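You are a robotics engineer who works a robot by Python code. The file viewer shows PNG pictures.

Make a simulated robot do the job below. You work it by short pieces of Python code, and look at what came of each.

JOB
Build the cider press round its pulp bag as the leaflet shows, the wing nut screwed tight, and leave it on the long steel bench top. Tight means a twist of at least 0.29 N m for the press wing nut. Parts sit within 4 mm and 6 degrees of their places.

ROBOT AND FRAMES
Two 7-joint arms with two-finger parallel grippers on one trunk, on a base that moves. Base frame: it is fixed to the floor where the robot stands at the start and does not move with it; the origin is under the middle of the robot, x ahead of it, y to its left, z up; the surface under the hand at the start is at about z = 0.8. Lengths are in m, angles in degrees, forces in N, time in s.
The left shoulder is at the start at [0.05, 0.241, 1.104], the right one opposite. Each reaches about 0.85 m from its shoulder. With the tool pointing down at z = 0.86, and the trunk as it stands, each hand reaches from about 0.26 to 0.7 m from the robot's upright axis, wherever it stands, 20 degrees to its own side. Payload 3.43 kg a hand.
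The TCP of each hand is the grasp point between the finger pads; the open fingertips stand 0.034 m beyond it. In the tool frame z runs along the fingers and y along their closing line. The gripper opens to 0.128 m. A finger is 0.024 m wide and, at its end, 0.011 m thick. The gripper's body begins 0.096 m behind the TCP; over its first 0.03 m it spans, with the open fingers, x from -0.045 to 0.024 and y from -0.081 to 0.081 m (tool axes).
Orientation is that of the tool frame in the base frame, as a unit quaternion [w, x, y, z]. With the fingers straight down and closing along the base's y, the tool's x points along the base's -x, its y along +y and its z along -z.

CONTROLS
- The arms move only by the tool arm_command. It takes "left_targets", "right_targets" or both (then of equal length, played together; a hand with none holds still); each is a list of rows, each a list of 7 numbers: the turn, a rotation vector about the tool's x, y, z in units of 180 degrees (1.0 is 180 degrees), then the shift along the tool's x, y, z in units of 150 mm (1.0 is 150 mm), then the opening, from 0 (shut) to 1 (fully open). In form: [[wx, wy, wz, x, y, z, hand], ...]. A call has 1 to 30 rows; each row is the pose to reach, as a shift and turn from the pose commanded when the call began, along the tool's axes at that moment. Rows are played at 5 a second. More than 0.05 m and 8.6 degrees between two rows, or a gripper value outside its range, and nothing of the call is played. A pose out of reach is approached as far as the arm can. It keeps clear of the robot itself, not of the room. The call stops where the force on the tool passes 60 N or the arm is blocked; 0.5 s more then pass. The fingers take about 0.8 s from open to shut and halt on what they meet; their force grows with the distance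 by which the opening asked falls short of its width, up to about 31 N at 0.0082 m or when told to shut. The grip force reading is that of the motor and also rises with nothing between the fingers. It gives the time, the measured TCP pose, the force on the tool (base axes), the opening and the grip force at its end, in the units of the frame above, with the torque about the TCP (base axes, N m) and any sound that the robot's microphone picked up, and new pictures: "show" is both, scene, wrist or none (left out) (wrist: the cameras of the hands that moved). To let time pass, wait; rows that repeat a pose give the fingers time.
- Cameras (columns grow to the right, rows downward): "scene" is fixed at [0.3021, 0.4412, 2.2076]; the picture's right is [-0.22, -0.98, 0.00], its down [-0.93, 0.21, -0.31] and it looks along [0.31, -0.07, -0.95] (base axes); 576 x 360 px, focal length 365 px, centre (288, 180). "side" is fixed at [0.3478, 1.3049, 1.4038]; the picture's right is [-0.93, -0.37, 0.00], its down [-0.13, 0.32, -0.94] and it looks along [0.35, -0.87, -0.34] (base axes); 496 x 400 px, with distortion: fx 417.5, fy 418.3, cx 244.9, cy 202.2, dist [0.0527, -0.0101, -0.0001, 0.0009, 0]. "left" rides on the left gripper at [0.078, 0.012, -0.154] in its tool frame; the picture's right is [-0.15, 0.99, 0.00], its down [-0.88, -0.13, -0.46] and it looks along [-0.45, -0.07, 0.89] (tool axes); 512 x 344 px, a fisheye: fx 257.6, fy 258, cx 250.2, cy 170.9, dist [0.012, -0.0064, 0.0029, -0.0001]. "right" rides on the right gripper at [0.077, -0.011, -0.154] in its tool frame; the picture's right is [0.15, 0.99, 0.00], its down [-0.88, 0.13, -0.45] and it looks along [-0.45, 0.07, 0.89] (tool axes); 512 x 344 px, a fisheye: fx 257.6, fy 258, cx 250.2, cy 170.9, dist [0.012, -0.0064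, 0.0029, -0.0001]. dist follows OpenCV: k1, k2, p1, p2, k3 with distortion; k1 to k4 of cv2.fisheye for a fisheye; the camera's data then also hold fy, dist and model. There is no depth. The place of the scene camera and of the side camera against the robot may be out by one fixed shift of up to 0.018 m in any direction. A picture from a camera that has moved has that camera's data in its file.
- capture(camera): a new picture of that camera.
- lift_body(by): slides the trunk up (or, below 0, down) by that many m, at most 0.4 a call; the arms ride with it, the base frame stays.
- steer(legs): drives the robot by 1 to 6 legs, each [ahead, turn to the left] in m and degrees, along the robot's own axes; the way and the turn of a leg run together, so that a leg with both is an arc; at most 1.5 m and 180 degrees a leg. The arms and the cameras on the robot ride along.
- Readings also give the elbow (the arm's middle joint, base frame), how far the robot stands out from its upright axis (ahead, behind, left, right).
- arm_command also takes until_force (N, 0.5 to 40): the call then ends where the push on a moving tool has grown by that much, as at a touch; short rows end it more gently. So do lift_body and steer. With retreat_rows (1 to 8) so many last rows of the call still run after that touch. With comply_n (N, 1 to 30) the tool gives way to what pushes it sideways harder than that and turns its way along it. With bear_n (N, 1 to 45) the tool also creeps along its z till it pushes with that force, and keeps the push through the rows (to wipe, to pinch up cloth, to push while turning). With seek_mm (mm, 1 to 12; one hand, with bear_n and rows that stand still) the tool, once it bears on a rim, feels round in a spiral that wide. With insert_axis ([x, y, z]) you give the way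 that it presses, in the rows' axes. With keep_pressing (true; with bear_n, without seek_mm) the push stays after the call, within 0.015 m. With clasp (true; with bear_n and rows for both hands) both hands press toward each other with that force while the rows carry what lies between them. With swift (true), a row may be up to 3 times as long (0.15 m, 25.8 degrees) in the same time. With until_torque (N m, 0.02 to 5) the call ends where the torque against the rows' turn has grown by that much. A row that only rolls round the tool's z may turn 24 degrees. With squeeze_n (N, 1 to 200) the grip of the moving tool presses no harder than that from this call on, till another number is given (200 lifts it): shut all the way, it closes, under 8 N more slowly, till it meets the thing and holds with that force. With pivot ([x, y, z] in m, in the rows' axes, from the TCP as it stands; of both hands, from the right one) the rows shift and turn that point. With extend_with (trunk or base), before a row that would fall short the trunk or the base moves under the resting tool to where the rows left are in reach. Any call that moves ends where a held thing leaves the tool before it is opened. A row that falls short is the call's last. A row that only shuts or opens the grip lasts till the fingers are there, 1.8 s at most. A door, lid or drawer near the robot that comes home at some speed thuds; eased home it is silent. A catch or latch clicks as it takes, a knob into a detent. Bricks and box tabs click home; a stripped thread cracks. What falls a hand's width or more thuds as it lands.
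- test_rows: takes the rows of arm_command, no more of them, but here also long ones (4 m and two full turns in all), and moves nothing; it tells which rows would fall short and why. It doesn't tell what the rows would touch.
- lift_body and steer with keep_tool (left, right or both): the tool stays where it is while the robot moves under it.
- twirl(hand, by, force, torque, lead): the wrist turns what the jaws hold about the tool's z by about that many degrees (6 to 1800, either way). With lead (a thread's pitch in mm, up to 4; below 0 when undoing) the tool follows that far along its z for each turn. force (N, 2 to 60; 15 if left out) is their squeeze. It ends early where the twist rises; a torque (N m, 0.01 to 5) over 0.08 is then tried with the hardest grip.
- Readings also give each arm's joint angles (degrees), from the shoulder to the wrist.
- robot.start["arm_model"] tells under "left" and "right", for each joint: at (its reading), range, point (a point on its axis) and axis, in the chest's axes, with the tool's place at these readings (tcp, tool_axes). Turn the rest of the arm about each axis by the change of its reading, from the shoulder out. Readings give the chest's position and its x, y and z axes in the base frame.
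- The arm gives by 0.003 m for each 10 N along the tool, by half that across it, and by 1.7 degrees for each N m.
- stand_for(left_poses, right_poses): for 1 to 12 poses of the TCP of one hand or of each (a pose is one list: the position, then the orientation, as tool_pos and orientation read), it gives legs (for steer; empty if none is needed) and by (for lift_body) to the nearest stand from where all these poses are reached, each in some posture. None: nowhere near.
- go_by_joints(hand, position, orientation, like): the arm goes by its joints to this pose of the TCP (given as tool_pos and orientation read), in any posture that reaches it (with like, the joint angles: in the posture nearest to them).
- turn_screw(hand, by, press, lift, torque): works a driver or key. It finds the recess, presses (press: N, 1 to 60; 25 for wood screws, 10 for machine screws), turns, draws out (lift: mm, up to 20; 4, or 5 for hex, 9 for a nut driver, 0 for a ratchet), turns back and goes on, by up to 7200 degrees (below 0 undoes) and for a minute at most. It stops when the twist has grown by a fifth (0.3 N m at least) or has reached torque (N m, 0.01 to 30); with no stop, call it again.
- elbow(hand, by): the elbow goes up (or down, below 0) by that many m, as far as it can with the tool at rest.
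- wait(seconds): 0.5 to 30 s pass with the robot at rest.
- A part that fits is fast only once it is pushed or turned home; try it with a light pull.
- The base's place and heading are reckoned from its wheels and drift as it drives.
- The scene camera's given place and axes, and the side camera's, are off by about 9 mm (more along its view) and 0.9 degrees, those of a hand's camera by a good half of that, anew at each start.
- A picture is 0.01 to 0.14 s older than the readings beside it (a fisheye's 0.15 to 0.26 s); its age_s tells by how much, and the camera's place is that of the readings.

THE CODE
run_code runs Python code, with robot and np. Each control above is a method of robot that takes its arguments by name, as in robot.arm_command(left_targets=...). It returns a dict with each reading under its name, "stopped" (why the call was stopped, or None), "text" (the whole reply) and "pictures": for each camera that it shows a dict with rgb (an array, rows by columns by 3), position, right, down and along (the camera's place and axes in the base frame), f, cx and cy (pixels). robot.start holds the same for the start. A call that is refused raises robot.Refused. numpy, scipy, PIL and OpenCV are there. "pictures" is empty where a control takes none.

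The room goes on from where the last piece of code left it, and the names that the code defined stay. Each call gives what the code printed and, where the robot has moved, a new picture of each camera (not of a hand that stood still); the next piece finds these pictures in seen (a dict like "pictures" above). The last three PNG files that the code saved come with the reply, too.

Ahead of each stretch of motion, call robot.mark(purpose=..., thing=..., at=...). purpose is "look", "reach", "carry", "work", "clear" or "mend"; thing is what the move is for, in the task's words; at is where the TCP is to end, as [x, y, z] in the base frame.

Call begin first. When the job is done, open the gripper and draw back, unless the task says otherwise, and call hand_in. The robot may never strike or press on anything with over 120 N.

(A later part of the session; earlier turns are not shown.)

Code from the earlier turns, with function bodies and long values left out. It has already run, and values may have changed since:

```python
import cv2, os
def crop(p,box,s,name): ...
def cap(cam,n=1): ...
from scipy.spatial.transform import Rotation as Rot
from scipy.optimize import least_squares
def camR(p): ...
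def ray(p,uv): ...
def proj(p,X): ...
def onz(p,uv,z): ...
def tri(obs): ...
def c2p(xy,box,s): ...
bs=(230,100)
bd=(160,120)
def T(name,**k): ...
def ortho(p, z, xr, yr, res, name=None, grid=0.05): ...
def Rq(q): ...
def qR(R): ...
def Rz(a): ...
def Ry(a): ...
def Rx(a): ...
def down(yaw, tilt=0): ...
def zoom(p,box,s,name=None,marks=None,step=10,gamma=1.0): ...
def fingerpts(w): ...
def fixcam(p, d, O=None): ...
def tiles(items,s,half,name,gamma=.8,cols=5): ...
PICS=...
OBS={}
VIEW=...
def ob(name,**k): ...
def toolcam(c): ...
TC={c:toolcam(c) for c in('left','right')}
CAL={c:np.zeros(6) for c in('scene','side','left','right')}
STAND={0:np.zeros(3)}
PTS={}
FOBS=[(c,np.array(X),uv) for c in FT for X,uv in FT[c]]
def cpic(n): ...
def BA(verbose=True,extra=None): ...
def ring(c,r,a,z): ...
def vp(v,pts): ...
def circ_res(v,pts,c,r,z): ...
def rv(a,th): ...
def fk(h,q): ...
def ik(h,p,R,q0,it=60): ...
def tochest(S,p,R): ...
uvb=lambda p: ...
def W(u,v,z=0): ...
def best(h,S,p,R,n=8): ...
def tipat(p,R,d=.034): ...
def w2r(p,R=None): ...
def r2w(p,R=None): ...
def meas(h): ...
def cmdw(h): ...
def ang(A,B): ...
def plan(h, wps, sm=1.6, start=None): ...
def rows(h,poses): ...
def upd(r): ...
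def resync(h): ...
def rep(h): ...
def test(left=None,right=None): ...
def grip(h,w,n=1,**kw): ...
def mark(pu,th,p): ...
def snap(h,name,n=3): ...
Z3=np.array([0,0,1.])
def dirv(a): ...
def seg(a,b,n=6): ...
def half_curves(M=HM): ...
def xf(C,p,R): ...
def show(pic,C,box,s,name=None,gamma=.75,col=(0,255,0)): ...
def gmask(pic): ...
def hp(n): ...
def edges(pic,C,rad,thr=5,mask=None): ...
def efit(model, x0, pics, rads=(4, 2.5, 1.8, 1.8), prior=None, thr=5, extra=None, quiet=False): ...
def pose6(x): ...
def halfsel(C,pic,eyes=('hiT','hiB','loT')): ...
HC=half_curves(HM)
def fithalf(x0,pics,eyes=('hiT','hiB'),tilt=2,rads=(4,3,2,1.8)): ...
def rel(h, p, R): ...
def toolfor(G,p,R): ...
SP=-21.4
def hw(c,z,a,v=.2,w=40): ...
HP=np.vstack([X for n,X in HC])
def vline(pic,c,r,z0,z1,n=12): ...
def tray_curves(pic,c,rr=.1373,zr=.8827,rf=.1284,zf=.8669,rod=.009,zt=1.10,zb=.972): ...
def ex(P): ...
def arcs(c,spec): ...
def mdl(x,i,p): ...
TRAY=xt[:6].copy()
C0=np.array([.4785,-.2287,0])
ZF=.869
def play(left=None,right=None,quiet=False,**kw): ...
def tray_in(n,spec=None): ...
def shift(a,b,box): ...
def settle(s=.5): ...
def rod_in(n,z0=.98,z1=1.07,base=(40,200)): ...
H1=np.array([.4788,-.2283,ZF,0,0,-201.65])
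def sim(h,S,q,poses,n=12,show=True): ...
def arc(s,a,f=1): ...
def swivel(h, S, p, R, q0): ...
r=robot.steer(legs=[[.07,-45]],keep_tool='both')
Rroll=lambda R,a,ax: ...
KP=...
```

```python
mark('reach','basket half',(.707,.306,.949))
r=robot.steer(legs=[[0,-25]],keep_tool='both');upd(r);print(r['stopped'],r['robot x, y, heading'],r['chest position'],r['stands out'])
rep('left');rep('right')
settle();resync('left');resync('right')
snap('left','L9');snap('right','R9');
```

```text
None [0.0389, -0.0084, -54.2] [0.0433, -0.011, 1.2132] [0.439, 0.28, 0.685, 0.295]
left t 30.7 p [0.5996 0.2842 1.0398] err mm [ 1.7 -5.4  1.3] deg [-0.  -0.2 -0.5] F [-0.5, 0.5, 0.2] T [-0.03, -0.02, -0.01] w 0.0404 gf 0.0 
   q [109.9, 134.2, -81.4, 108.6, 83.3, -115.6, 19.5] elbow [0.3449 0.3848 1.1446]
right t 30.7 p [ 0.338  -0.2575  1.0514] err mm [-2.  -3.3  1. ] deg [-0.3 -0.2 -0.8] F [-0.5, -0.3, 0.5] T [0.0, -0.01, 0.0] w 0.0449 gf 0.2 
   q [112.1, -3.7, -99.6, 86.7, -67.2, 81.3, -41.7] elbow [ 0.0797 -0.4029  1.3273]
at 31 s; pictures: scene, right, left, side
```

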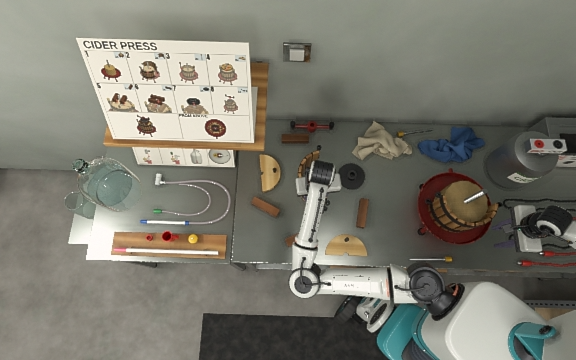

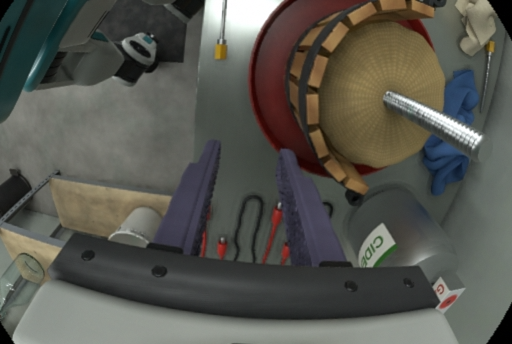

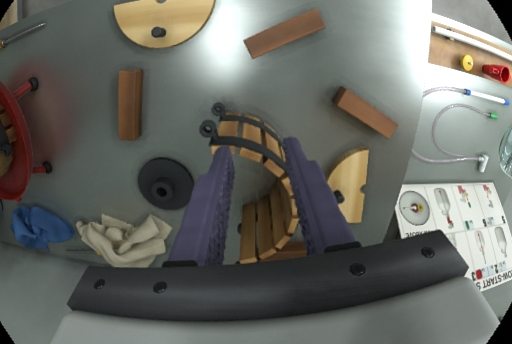

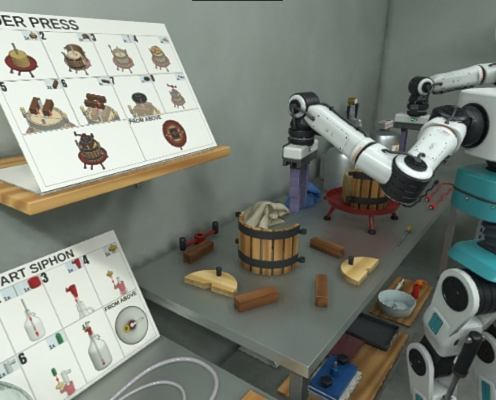

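```python
VIEW.update(L8a=('L8',(0,0),5),L8b=('L8',(200,0),5),R8c=('R8',(200,0),5))
ob('p1_cA',L8a=(572,27));ob('p1_knob',L8a=(786,160));ob('b1_a',L8a=(594,350));ob('b1_b',L8a=(677,358));ob('disc_hub',L8a=(803,960))
ob('foot1',L8a=(165,413));ob('foot2',L8a=(229,833));ob('pinA_tip',L8a=(233,112));ob('pinB_tip',L8a=(320,1251))
ob('eL_nt',L8a=(1036,644));ob('eL_nl',L8a=(1089,546));ob('b2_a',L8b=(268,297));ob('b2_b',L8b=(634,140));ob('b2_c',L8b=(221,208));ob('b2_d',L8b=(593,46))
ob('p2_cA',L8b=(844,757));ob('p2_cB',L8b=(803,1125));ob('b3_a',L8b=(740,453),R6=(1165,910));ob('b3_b',L8b=(686,535),R6=(1203,885))
OBS.pop('b3_a');OBS.pop('b3_b')
ob('pinA_head',R8c=(100,264));ob('pinB_head',R8c=(1449,251));ob('pinB_tip',R8c=(1398,583));ob('rod_top',R8c=(1415,760));ob('rod_base',R8c=(945,505))
def track(a,b,names=None,win=15):
    A=cv2.cvtColor(PICS[a]['p']['rgb'],7);B=cv2.cvtColor(PICS[b]['p']['rgb'],7)
    ns=[n for n in OBS if a in OBS[n] and(names is None or n in names)];p0=np.float32([OBS[n][a] for n in ns])
    p1,ok,err=cv2.calcOpticalFlowPyrLK(A,B,p0,None,winSize=(win,win),maxLevel=1)
    for n,q,o,e in zip(ns,p1,ok,err):
        if o and e<12: OBS[n][b]=q.astype(float)
track('L8','L9');track('R8','R9')
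def BA(verbose=True,extra=None):
    names=[n for n in OBS if len(OBS[n])>1]; cams=list(CAL); stands=[s for s in STAND if s!=0]
    used={pn for n in names for pn in OBS[n]}
    hp_=[n for n in PICS if PICS[n]['stand'] is not None and n in used]
    X0=np.array([PTS[n] if n in PTS else tri([(cpic(pn),uv) for pn,uv in OBS[n].items()])[0] for n in names])
    bypic={pn:[(i,OBS[n][pn]) for i,n in enumerate(names) if pn in OBS[n]] for pn in used}
    x0=np.r_[np.concatenate([CAL[c] for c in cams]),np.zeros(2),np.concatenate([STAND[s] for s in stands]+[np.zeros(0)]),np.concatenate([PICS[n].get('d',np.zeros(6)) for n in hp_]),X0.ravel()]
    def unpack(x):
        for i,c in enumerate(cams): CAL[c]=x[6*i:6*i+6].copy()
        k=26
        for s in stands: STAND[s]=x[k:k+3].copy();k+=3
        for n in hp_: PICS[n]['d']=x[k:k+6].copy();k+=6
        return x[24:26],x[k:].reshape(-1,3)
    def res(x):
        f,X=unpack(x);r=[]
        for pn,l in bypic.items():
            e=((proj(cpic(pn),X[[i for i,_ in l]])-np.array([u for _,u in l]))/.4).ravel()
            r.append(e/(1+e*e/4)**.25)
        for c in('left','right'):
            F=[(Xf+np.array([np.sign(Xf[0])*f[0],0,f[1]]),uv) for cc,Xf,uv in FOBS if cc==c]
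            r.append(((proj(fixcam(TC[c],CAL[c]),[a for a,_ in F])-np.array([b for _,b in F]))/.5).ravel())
        for c in cams: r.append(CAL[c]/(np.array([.012]*3+[.012]*3) if c in('scene','side') else np.array([.003,.003,.005]+[.007]*3)))
        r.append(f/np.array([.001,.0015]))
        for n in hp_: r.append(PICS[n]['d']/np.array([.0008]*3+[.0025]*3))
        for s in stands: r.append(STAND[s]/np.array([.03,.03,.05]))
        if extra: r.append(extra(dict(zip(names,X))))
        return np.concatenate(r)
    o=least_squares(res,x0,x_scale=.001,max_nfev=12); f,X=unpack(o.x); PTS.update(zip(names,X))
    sg=np.sqrt(np.diag(np.linalg.inv(o.jac.T@o.jac)))
    print('cost %.0f n %d'%(o.cost,len(o.fun)),'finger',f)
    for i,c in enumerate(cams): print(c,CAL[c],sg[6*i:6*i+6])
    print(STAND,sg[26:26+3*len(stands)])
    for n in hp_: print(' ',n,PICS[n]['d'])
    for n in names:
        e={pn:np.round(proj(cpic(pn),PTS[n])[0]-uv,1).tolist() for pn,uv in OBS[n].items()};e={k:v for k,v in e.items() if np.abs(v).max()>1}
        if verbose or e: print(n,PTS[n],e)
BA(True,extra=ex)
a=np.array(PTS['eL_nt']);b=np.array(PTS['eL_ft']);d=b-a
H2=fithalf(np.r_[(a+b)[:2]/2,.798,0,0,np.degrees(np.arctan2(d[1],d[0]))+90],[hp('L9'),hp('L8')],eyes=('loT','loB'),tilt=.05)
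show(hp('L9'),xf(HC,*pose6(H2)),(180,80,330,280),6,'a.png');
```

```text
cost 113 n 485 finger [-0.0009 -0.0014]
scene [-0.0015 -0.005   0.0045 -0.0098  0.0023  0.0072] [0.0046 0.0048 0.0033 0.0034 0.0032 0.002 ]
side [-0.0063  0.0024 -0.0092  0.0006  0.0117  0.0045] [0.0032 0.0036 0.0036 0.0029 0.0024 0.0022]
left [-0.0031 -0.004   0.0035 -0.0039 -0.0119 -0.0022] [0.0005 0.0008 0.0013 0.0023 0.0023 0.0017]
right [ 0.0012 -0.0051  0.0008 -0.0024 -0.      0.0069] [0.0005 0.0007 0.0013 0.0018 0.0019 0.0017]
{0: array([0., 0., 0.]), 1: array([-0.0006, -0.0004,  0.0024])} [0.001  0.0014 0.0022]
  L0 [ 0.0001  0.      0.0001 -0.0008  0.0018  0.0001]
  R0 [-0.0009 -0.0009 -0.0002  0.0021 -0.0016  0.0009]
  R1 [-0.0004 -0.0004 -0.0004  0.0001 -0.0012  0.0009]
  R3 [ 0.0003 -0.0011  0.0002  0.0009  0.0005 -0.0017]
  L3 [ 0.0002  0.0002 -0.     -0.0005  0.0013 -0.0005]
  L8 [-0.0003 -0.      0.      0.0004 -0.001  -0.0007]
  R8 [ 0.0006 -0.0007 -0.      0.0004  0.0004 -0.0009]
  L9 [ 0.0002  0.0004 -0.0008 -0.0013 -0.0029 -0.0006]
  R9 [ 0.      0.0002  0.      0.0014  0.0008 -0.0003]
pinA_head [ 0.3058 -0.1747  0.8081] {}
pinA_tip [ 0.3372 -0.0342  0.7961] {}
pinB_head [ 0.8351 -0.1625  0.8079] {}
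pinB_tip [ 0.8251 -0.3055  0.8019] {}
p1_knob [0.46   0.1817 0.8367] {}
p2_knob [0.7912 0.3856 0.8366] {'L0': [0.1, 1.3]}
p1_cA [0.3865 0.12   0.8136] {}
p1_cB [0.4272 0.2725 0.8131] {}
p2_cA [0.7191 0.4505 0.8135] {}
p2_cB [0.8763 0.4309 0.8135] {}
disc_hub [0.7043 0.0872 0.8241] {'R0': [0.1, -1.2]}
nut [0.9513 0.191  0.8297] {}
nut_kL [0.9694 0.27   0.8481] {}
nut_kR [0.9288 0.1154 0.8481] {}
rod_top [ 0.4789 -0.2293  1.1007] {}
eR_nt [0.4157 0.0707 0.9325] {}
eR_nl [0.416  0.0703 0.8413] {}
eR_ft [0.6206 0.0156 0.9206] {}
eL_nt [0.5924 0.2302 0.9193] {}
eL_nl [0.5926 0.2301 0.8288] {}
eL_ft [0.8062 0.2081 0.9351] {}
b2_a [0.5365 0.2968 0.8259] {}
b2_b [0.5133 0.4065 0.8256] {}
b2_c [0.5092 0.291  0.826 ] {'R0': [-0.3, 1.3]}
b2_d [0.4855 0.4002 0.826 ] {'L9': [1.1, 3.2]}
b1_a [0.4887 0.1014 0.8257] {}
b1_b [0.5009 0.1273 0.826 ] {}
bench_c [0.4808 0.6221 0.7942] {}
lf_TR [0.9055 0.4014 1.4585] {}
lf_BR [0.7607 0.4414 1.1961] {}
lf_BL [0.8702 0.8522 1.1961] {}
sR0 [0.4322 0.0504 0.9358] {}
sR1 [0.4348 0.0201 0.9358] {}
sR2 [ 0.4472 -0.0074  0.9359] {}
sR3 [ 0.4693 -0.028   0.9359] {}
sR4 [ 0.4963 -0.0403  0.9359] {}
sR5 [ 0.5267 -0.0433  0.9362] {}
sR6 [ 0.5559 -0.0351  0.936 ] {}
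sR7 [ 0.5809 -0.018   0.9358] {}
sR8 [0.5983 0.0077 0.9357] {}
rod_base [ 0.4787 -0.2296  0.9742] {}
foot1 [ 0.4271 -0.1125  0.8003] {}
foot2 [ 0.5963 -0.1798  0.8004] {}
h1_eB [ 0.4982 -0.1252  0.9429] {}
edges [223, 218] rms 0.65 x [ 0.6981  0.2196  0.7983 -0.064  -0.0124 84.1687] sig [0.0002 0.0001 0.0002 0.0465 0.0434 0.0562]
at 31 s; pictures: a.png
```

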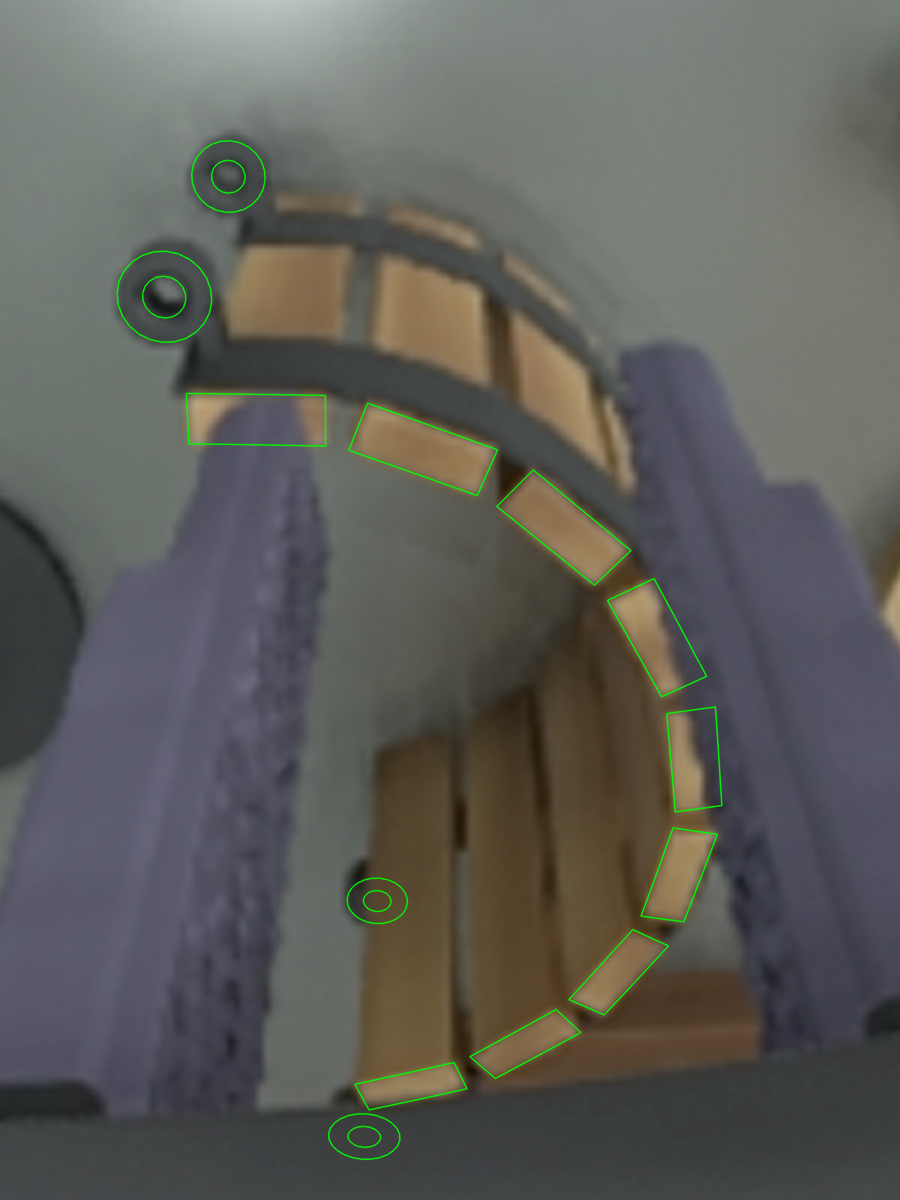

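```python
ZB=.797
X,e=tri([(cpic('sc'),c2p((170,252),bs,5)),(cpic('sd'),c2p((345,135),bd,5))]);print('shelf corner',X,e)
g2=np.r_[H2[:2],0]+.0875*dirv(H2[5])+Z3*.948
pl=plan('left',[(g2+[0,0,.045],down(H2[5]-90),.04,.17),(g2,None,.04,.08)])
test(left=pl)
mark('reach','basket half',g2);play(left=pl)
```

```text
shelf corner [0.7373 0.4188 1.188 ] [array([-0.6, -1. ]), array([1.4, 0.5])]
8 rows: every row is in reach
info  ["left joints allow a turn about the tool's z of: [180.0, -160.0]", 'stops so far: 1']
left t 33.3 p [0.7087 0.3066 0.9486] err mm [ 1.7 -0.   0.6] deg [-0.2  0.   0.1] F [-0.4, -0.3, 0.3] T [0.01, -0.01, 0.01] w 0.0404 gf 0.1 
   q [100.0, 119.7, -98.5, 79.9, 85.3, -89.3, 8.8] elbow [0.4124 0.361  1.1926]
at 33 s; pictures: scene, left, side
```

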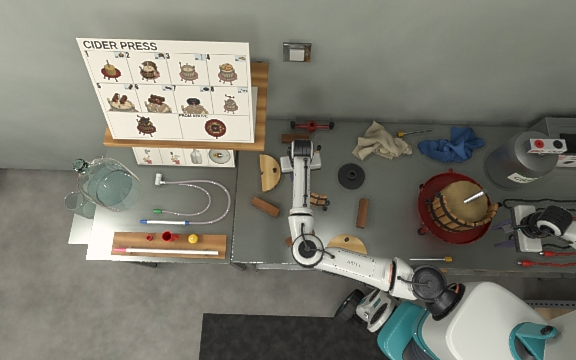

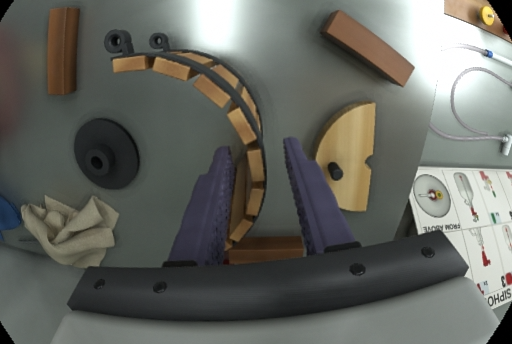

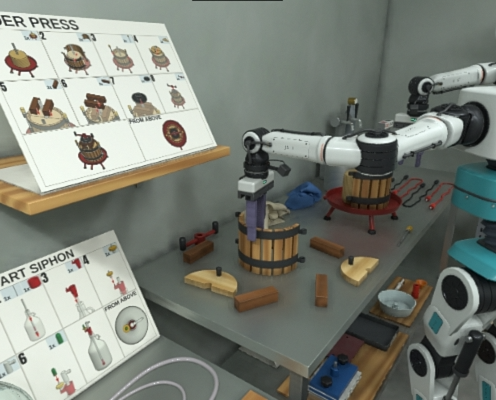

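```python
snap('left','L10')
mark('reach','basket half',g2);grip('left',0)
snap('left','L11')
xa=fithalf(H2,[hp('L10')],eyes=('loT','loB'),tilt=.3)
xb=fithalf(xa,[hp('L11')],eyes=('loT','loB'))
show(hp('L11'),xf(HC,*pose6(xb)),(90,15,320,270),5,'a.png');
G=rel('left',np.r_[xb[:2],ZB],Rz(xb[5]))
def hw(c,z,a,v=.2,w=40): return toolfor(G,(c[0],c[1],z),Rz(a))+(None,v,w)
pl=plan('left',[hw(xb[:2]+[0,-.01],.86,xb[5],.13),hw((.68,.12),.915,62),hw((.645,-.06),.915,18),hw((.60,-.20),.915,-10),hw(C0+.055*dirv(SP),.908,SP),hw(C0+.029*dirv(SP),.895,SP,.08)])
H1P=HP@Rz(H1[5]).T+H1[:3]
from scipy.spatial.distance import cdist
for p,R,g in pl:
    c=p+R@G[0];X=HP@(R@G[1]).T+c;mr=np.linalg.norm(X[:,:2]-C0[:2],axis=1).min();print(p.round(3),'bottom',c[2].round(3),'min r',mr.round(3),'to H1',cdist(X[:,:2],H1P[:,:2]).min().round(3))
r=test(left=pl)
```

```text
info  ['left_mean force: [-0.06, 0.07, 0.39]', 'right_mean force: [0.14, 0.22, 0.23]', "left joints allow a turn about the tool's z of: [180.0, -160.0]", 'stops so far: 1']
left t 34.0 p [0.7089 0.3062 0.9486] err mm [ 1.9 -0.4  0.6] deg [-0.1  0.   0.1] F [0.7, -0.3, 0.8] T [0.04, 0.16, -0.01] w 0.0123 gf 30.6 
   q [100.0, 119.7, -98.6, 80.0, 85.2, -89.3, 8.9] elbow [0.4124 0.361  1.1926]
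edges [226] rms 0.75 x [ 0.698   0.2198  0.7981 -0.3665  0.0442 84.1915] sig [0.0002 0.0003 0.0002 0.1014 0.0744 0.0621]
edges [190] rms 0.79 x [ 0.6982  0.2266  0.7945  2.3602  1.6346 86.7976] sig [0.0003 0.0003 0.0002 0.13   0.1138 0.0774]
[0.707 0.305 0.956] bottom 0.805 min r 0.465 to H1 0.351
[0.707 0.302 0.978] bottom 0.827 min r 0.462 to H1 0.348
[0.707 0.295 1.003] bottom 0.852 min r 0.456 to H1 0.342
[0.71  0.272 1.024] bottom 0.873 min r 0.443 to H1 0.329
[0.715 0.238 1.041] bottom 0.89 min r 0.426 to H1 0.312
[0.719 0.203 1.058] bottom 0.907 min r 0.41 to H1 0.296
[0.722 0.166 1.066] bottom 0.915 min r 0.386 to H1 0.277
[0.722 0.126 1.066] bottom 0.915 min r 0.344 to H1 0.246
[0.722 0.087 1.066] bottom 0.915 min r 0.305 to H1 0.213
[0.722 0.047 1.066] bottom 0.915 min r 0.269 to H1 0.184
[0.723 0.008 1.066] bottom 0.915 min r 0.236 to H1 0.162
[ 0.721 -0.032  1.066] bottom 0.915 min r 0.206 to H1 0.146
[ 0.715 -0.07   1.066] bottom 0.915 min r 0.177 to H1 0.134
[ 0.706 -0.109  1.066] bottom 0.915 min r 0.151 to H1 0.128
[ 0.696 -0.147  1.066] bottom 0.915 min r 0.132 to H1 0.111
[ 0.687 -0.185  1.066] bottom 0.915 min r 0.121 to H1 0.096
[ 0.671 -0.22   1.065] bottom 0.914 min r 0.113 to H1 0.082
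[ 0.644 -0.247  1.063] bottom 0.912 min r 0.101 to H1 0.06
[ 0.615 -0.271  1.06 ] bottom 0.909 min r 0.097 to H1 0.041
[ 0.595 -0.278  1.054] bottom 0.903 min r 0.096 to H1 0.028
[ 0.583 -0.274  1.048] bottom 0.897 min r 0.09 to H1 0.015
[ 0.579 -0.273  1.046] bottom 0.895 min r 0.089 to H1 0.011
22 rows: every row is in reach
at 34 s; pictures: scene, left, side, a.png
```

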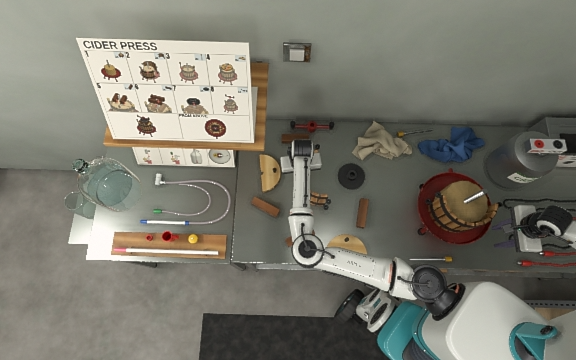

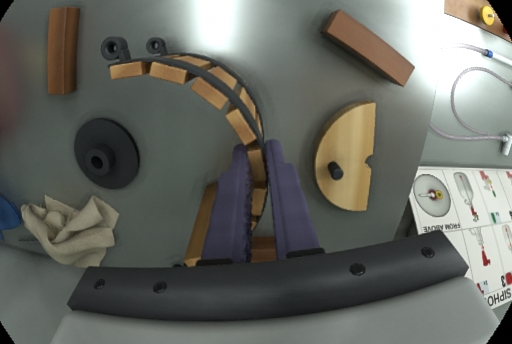

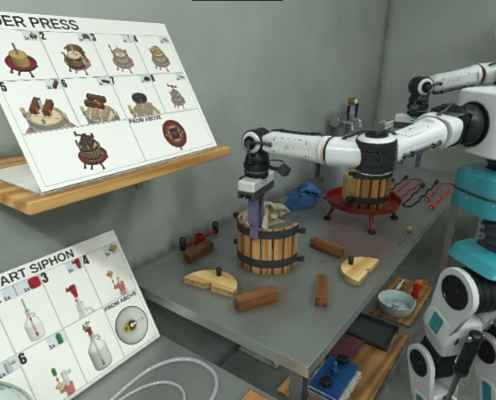

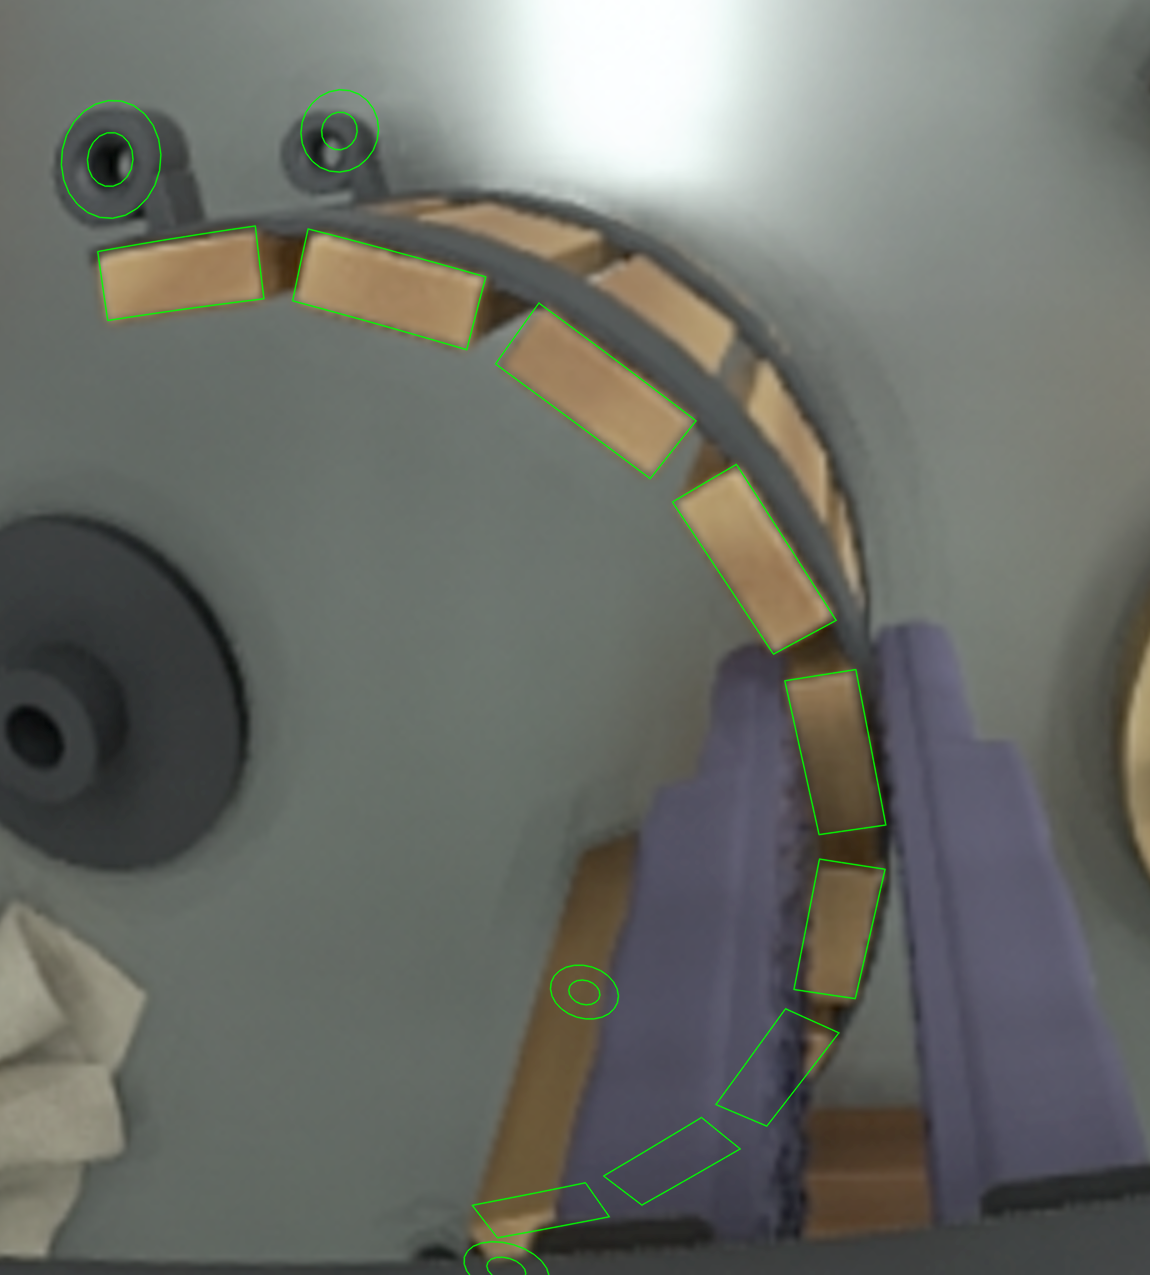

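```python
x0=xa.copy();x0[5]+=3;x0[:2]=(np.r_[xa[:2],0]+.087*dirv(xa[5])-.087*dirv(x0[5]))[:2]
xb=fithalf(x0,[hp('L11')],eyes=('loT','loB'),tilt=.5,rads=(3,2,1.8))
show(hp('L11'),xf(HC,*pose6(xb)),(90,15,320,270),4,'a.png');
G=rel('left',np.r_[xb[:2],ZB],Rz(xb[5]))
pl=plan('left',[hw(xb[:2]+[0,-.01],.86,xb[5],.13),hw((.67,.12),.915,62),hw((.625,-.06),.915,18),hw((.585,-.20),.915,-10),hw(C0+.055*dirv(SP),.908,SP),hw(C0+.029*dirv(SP),.895,SP,.08)])
ok=True
for p,R,g in pl:
    c=p+R@G[0];X=HP@(R@G[1]).T+c;mr=np.linalg.norm(X[:,:2]-C0[:2],axis=1).min();m2=cdist(X[:,:2],H1P[:,:2]).min();ok&=mr>.086 and m2>.008
    print('%.3f/%.3f'%(mr,m2),end=' ')
r=test(left=pl)
if ok and abs(xb[3])<1 and abs(xb[4])<1 and 'every row' in r['text']:
    mark('carry','basket half',pl[-1][0]);play(left=pl);settle();snap('left','L12');snap('right','R12')
```

```text
edges [202] rms 0.77 x [ 0.7021  0.2197  0.798  -0.3805  0.0762 86.7031] sig [0.0002 0.0003 0.0002 0.1088 0.0817 0.0739]
0.459/0.345 0.456/0.342 0.451/0.337 0.439/0.324 0.422/0.308 0.407/0.293 0.380/0.276 0.337/0.237 0.296/0.202 0.258/0.171 0.223/0.146 0.192/0.129 0.163/0.117 0.137/0.112 0.118/0.101 0.107/0.084 0.104/0.072 0.097/0.054 0.096/0.039 0.096/0.027 0.090/0.015 0.089/0.011 22 rows: every row is in reach
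info  ["left joints allow a turn about the tool's z of: [140.0, -190.0]", 'stops so far: 1']
left t 38.9 p [ 0.5864 -0.2717  1.0469] err mm [-0.2 -0.7  0.9] deg [-0.1 -0.2 -0. ] F [-0.8, 0.7, -3.4] T [-0.06, -0.11, 0.0] w 0.0123 gf 31.0 
   q [90.1, 44.8, -77.8, 81.8, 88.0, -102.1, -23.3] elbow [0.5695 0.0239 1.2202]
at 39 s; pictures: scene, left, side, a.png
```

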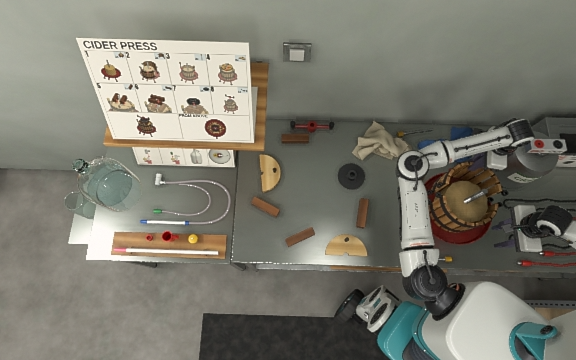

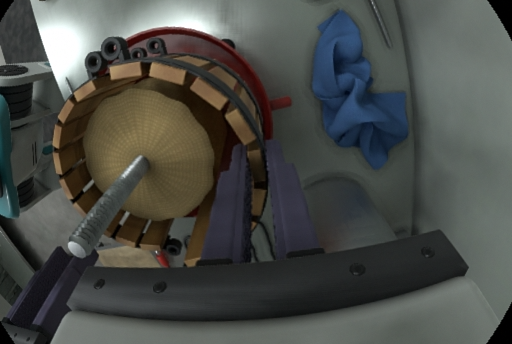

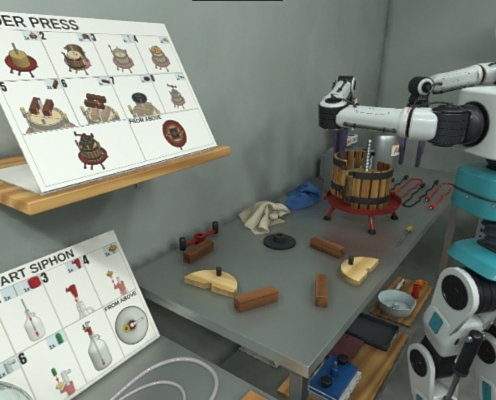

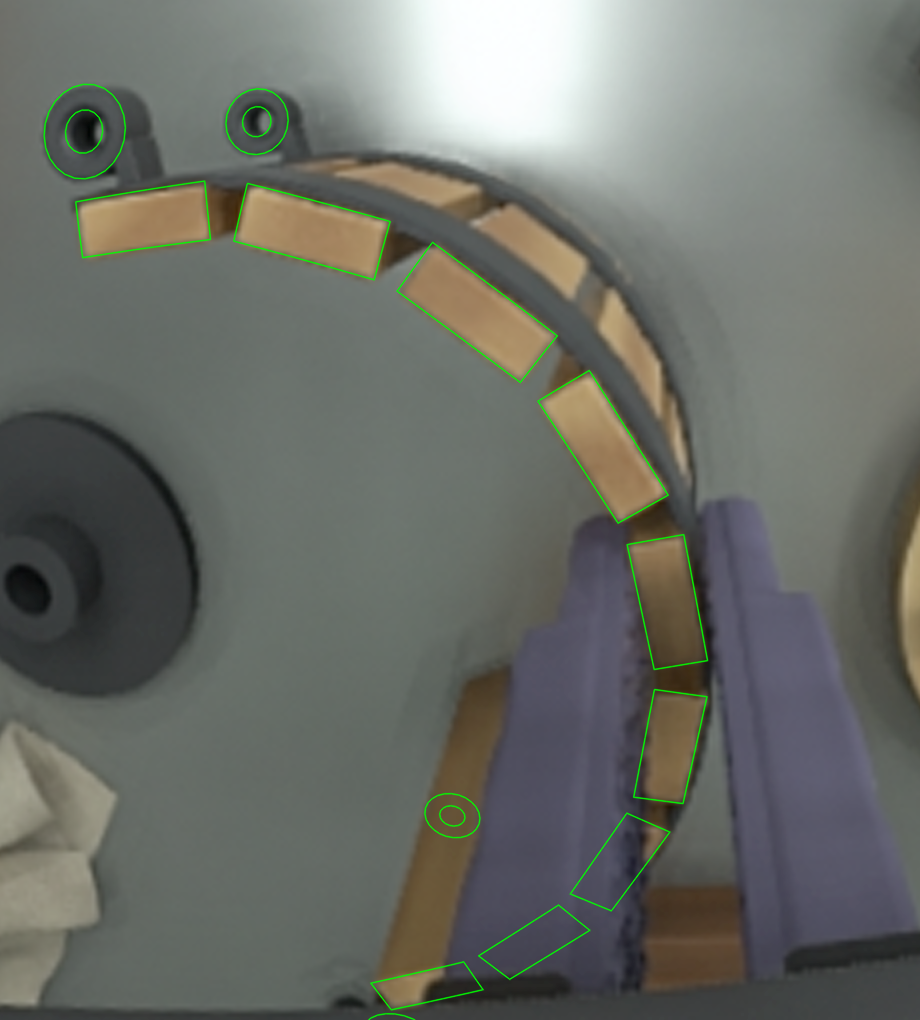

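```python
def sel(C,st_,eyes): return [(n,X) for n,X in C if (n[0]=='s' and int(n[1]) in st_) or n[:3] in eyes]
def fit2(pn,xa,xb,sa,ea,sb,eb,name=None,box=None,s=5,tb=.5):
    p=hp(pn)
    def m(x,i,p): return sel(xf(HC,*pose6([x[0],x[1],x[2],0,0,x[3]])),sa,ea)+sel(xf(HC,*pose6(x[4:10])),sb,eb)
    x=efit(m,np.r_[xa[[0,1,2,5]],xb],[p],rads=(3,2,1.6,1.6),prior=[.003,.003,.001,1,.003,.003,.002,tb,tb,2])
    A=np.array([x[0],x[1],x[2],0,0,x[3]]);B=x[4:10]
    pa,Ra=pose6(A);pb,Rb=pose6(B)
    for nm,ya,z in(('left top',-1,.13),('left low',-1,.04),('right top',1,.13),('right low',1,.04)):
        d=(pb+Rb@[0,-ya*.106,z])-(pa+Ra@[0,ya*.106,z]);print('  ',nm,'out %.1f side %.1f up %.1f'%(1e3*d@dirv(SP),1e3*d@dirv(SP+90),1e3*d[2]))
    if name: show(p,m(x,0,p),box,s,name)
    return A,B
pc,Rc=cmdw('left');xb0=np.r_[pc+Rc@G[0],0,0,SP];H1=np.array([.4788,-.2288,ZF-.001,0,0,-201.65])
A,B=fit2('L12',H1,xb0,range(0,9),('hiT',),range(4,9),('loT','loB'),'a.png',(40,15,300,270))
A2,B2=fit2('R12',H1,xb0,range(0,9),('loT',),range(0,9),('hiT',),'b.png',(270,0,512,240))
zoom(hp('L12'),(240,60,320,140),8,'c.png',marks=proj(hp('L12'),np.vstack([seg(C0+.12*dirv(SP)+Z3*z,C0+.18*dirv(SP)+Z3*z,30) for z in(.83,.87)])),gamma=.7);
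```

```text
edges [398] rms 0.65 x [   0.4783   -0.2281    0.8675 -201.6934    0.5041   -0.2381    0.8979   -0.4062    1.025   -21.2903] sig [0.0002 0.0001 0.0002 0.0616 0.0004 0.0003 0.0003 0.1114 0.1385 0.0764]
   left top out 28.8 side 1.8 up 29.0
   left low out 27.5 side 0.6 up 29.0
   right top out 30.3 side 1.8 up 31.8
   right low out 29.0 side 0.7 up 31.8
edges [384] rms 0.5 x [   0.4787   -0.2294    0.8693 -201.6253    0.5073   -0.2385    0.8973   -0.1178   -0.1811  -21.2165] sig [0.0001 0.0001 0.0002 0.0518 0.0004 0.0003 0.0002 0.2153 0.1659 0.2525]
   left top out 28.7 side 2.0 up 28.0
   left low out 29.0 side 2.0 up 28.0
   right top out 30.2 side 2.0 up 28.1
   right low out 30.5 side 2.0 up 28.1
at 39 s; pictures: a.png, b.png, c.png
```

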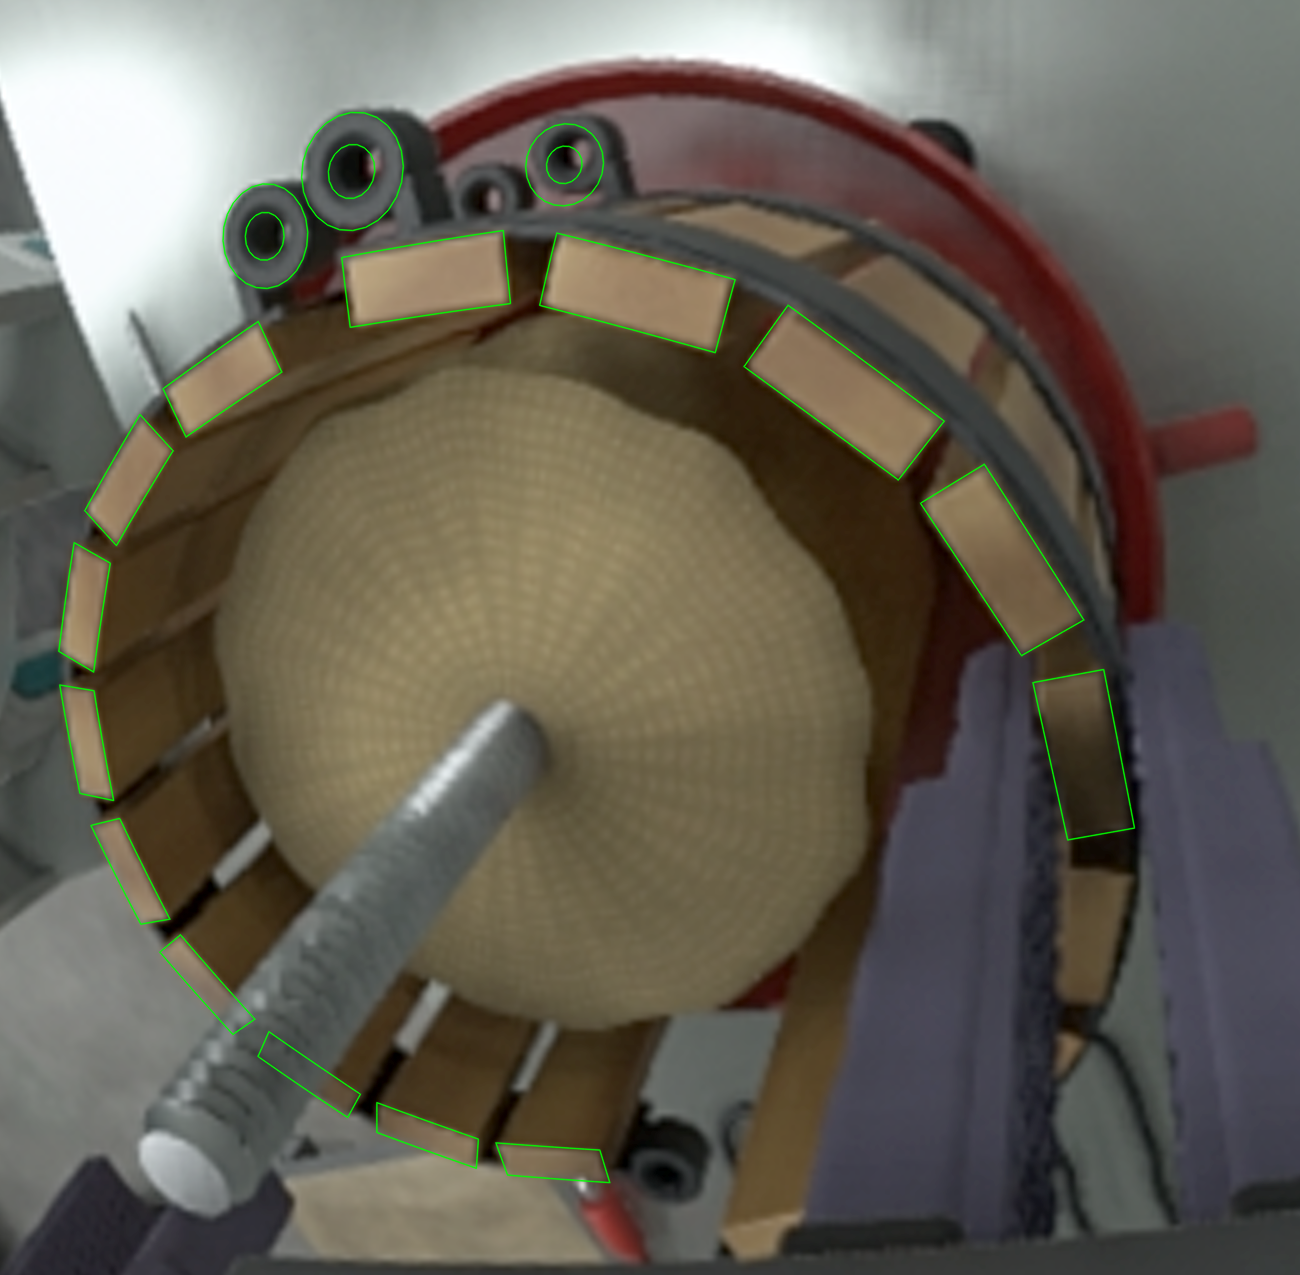

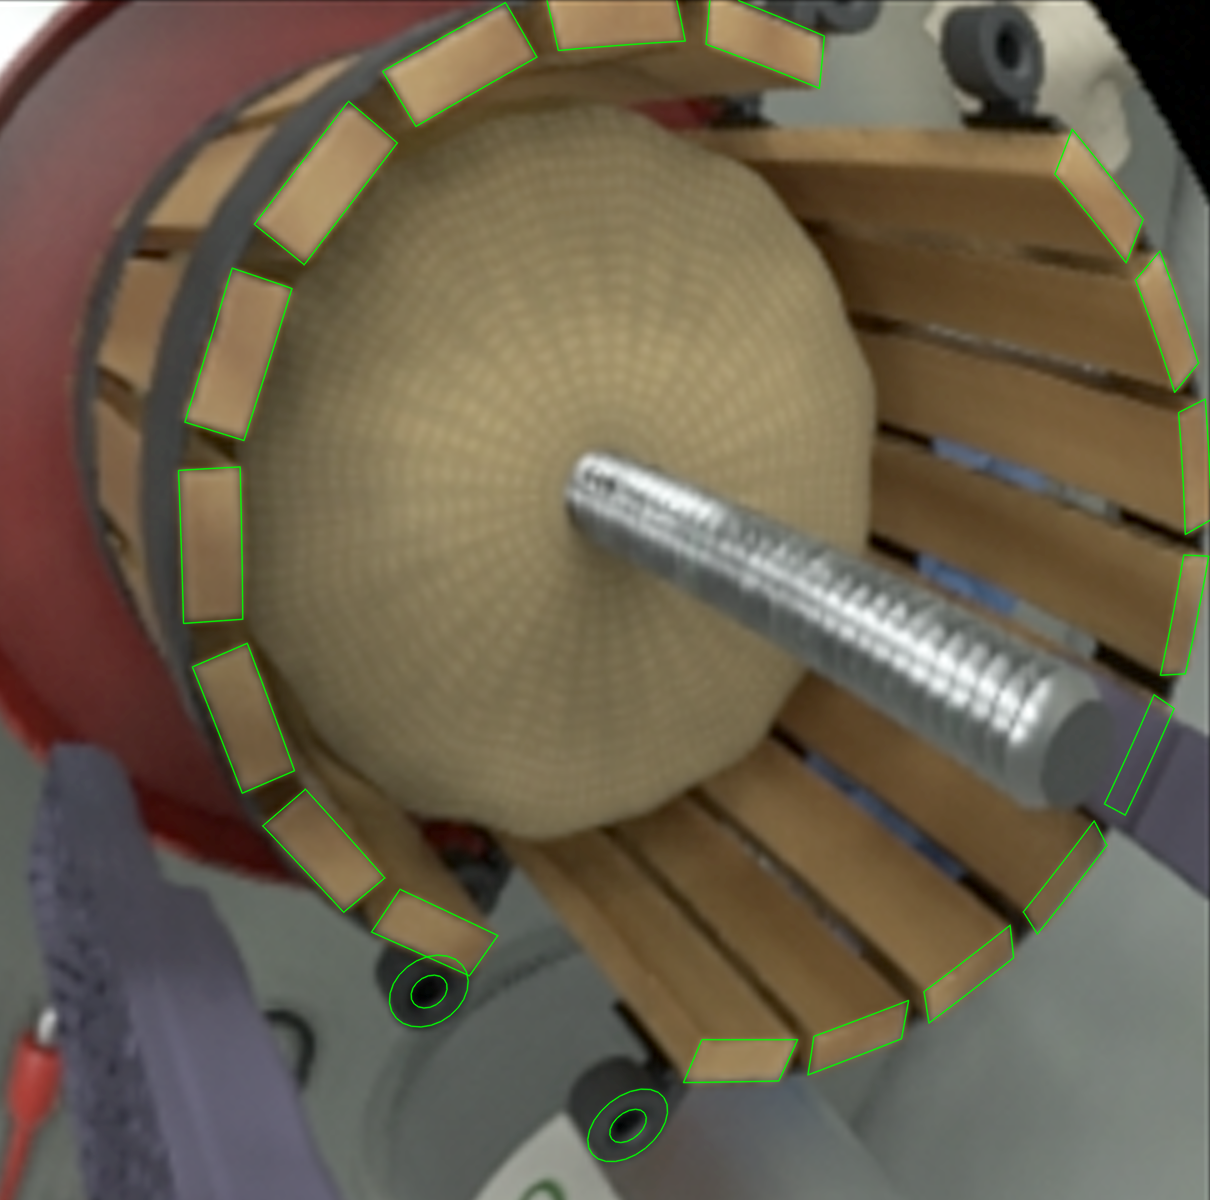

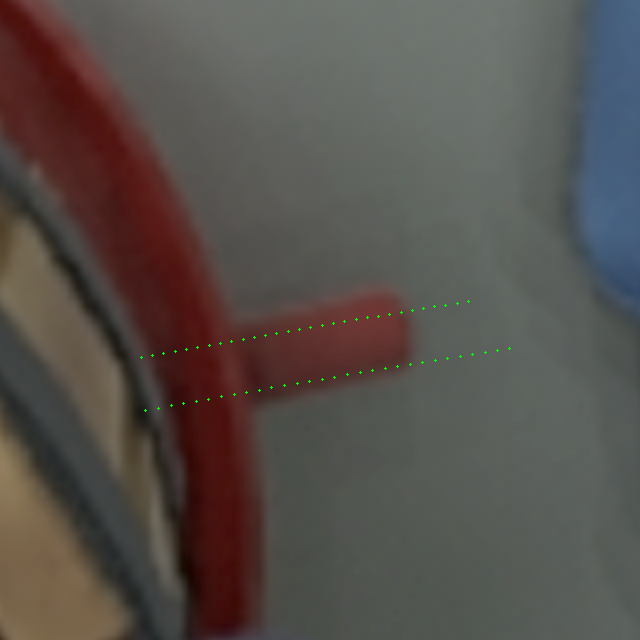

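```python
def moveobj(h,G,c,dp,dyaw=0):
    pc,Rc=cmdw(h);Z=Rz(dyaw);return np.array(c)+Z@(pc-np.array(c))+dp,Z@Rc
pc,Rc=cmdw('left');cen=pc+Rc@G[0]
tg,Rt=moveobj('left',G,cen,-.0018*dirv(SP+90)-.005*dirv(SP)-.0285*Z3,-.4)
mark('carry','basket half',tg-.0243*dirv(SP))
play(left=plan('left',[(tg+.005*Z3,Rt,None,.06)]),quiet=True)
r=play(left=plan('left',[(tg-Z3*.005,None,None,.01)],sm=.5),until_force=4)
r=settle();print(r['left_mean force'],r['left_torque']);snap('left','L13');snap('right','R13')
xb0=np.r_[(C0+.0243*dirv(SP))[:2],ZF,0,0,SP-.3]
A,B=fit2('L13',H1,xb0,range(0,9),('hiT',),range(4,9),('loT','loB'),'a.png',(40,15,300,270),4,tb=.3)
A2,B2=fit2('R13',H1,xb0,range(0,9),('loT',),range(0,9),('hiT',),'b.png',(270,0,512,240),tb=.3)
```

```text
info  ["left joints allow a turn about the tool's z of: [150.0, -190.0]", 'stops so far: 1']
STOP stopped in row 5 (left hand): the force on the tool changed by as much as was asked; the commanded pose now lies on the row's line, as far along as the tool got ["left joints allow a turn about the tool's z of: [150.0, -190.0]", 'stops so far: 1']
left t 42.0 p [ 0.5825 -0.2736  1.018 ] err mm [ 1.4 -2.2 -0. ] deg [ 0.1  0.1 -0.2] F [-0.8, -0.4, -2.2] T [-0.04, -0.05, 0.02] w 0.0123 gf 30.9 
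   q [86.9, 45.0, -78.3, 82.8, 86.7, -99.2, -23.2] elbow [0.5695 0.0266 1.2083]
[-0.14, -0.21, -2.85] [-0.07, -0.05, 0.03]
edges [380] rms 0.6 x [   0.4783   -0.2292    0.8678 -201.6543    0.502    -0.238     0.8681    0.3587    0.0186  -21.8621] sig [0.0002 0.0001 0.0002 0.0695 0.0003 0.0002 0.0003 0.0857 0.096  0.0719]
   left top out 26.0 side -0.3 up 0.9
   left low out 25.8 side 0.2 up 0.9
   right top out 25.2 side -0.3 up -0.3
   right low out 25.0 side 0.2 up -0.3
edges [409] rms 0.53 x [   0.4787   -0.2293    0.8693 -201.6344    0.5023   -0.239     0.8692    0.0142    0.0797  -21.5596] sig [0.0001 0.0001 0.0002 0.0524 0.0004 0.0003 0.0002 0.1989 0.1515 0.1959]
   left top out 25.5 side -0.4 up -0.1
   left low out 25.4 side -0.4 up -0.1
   right top out 25.8 side -0.4 up -0.0
   right low out 25.7 side -0.4 up -0.0
at 43 s; pictures: scene, left, side, a.png, b.png
```

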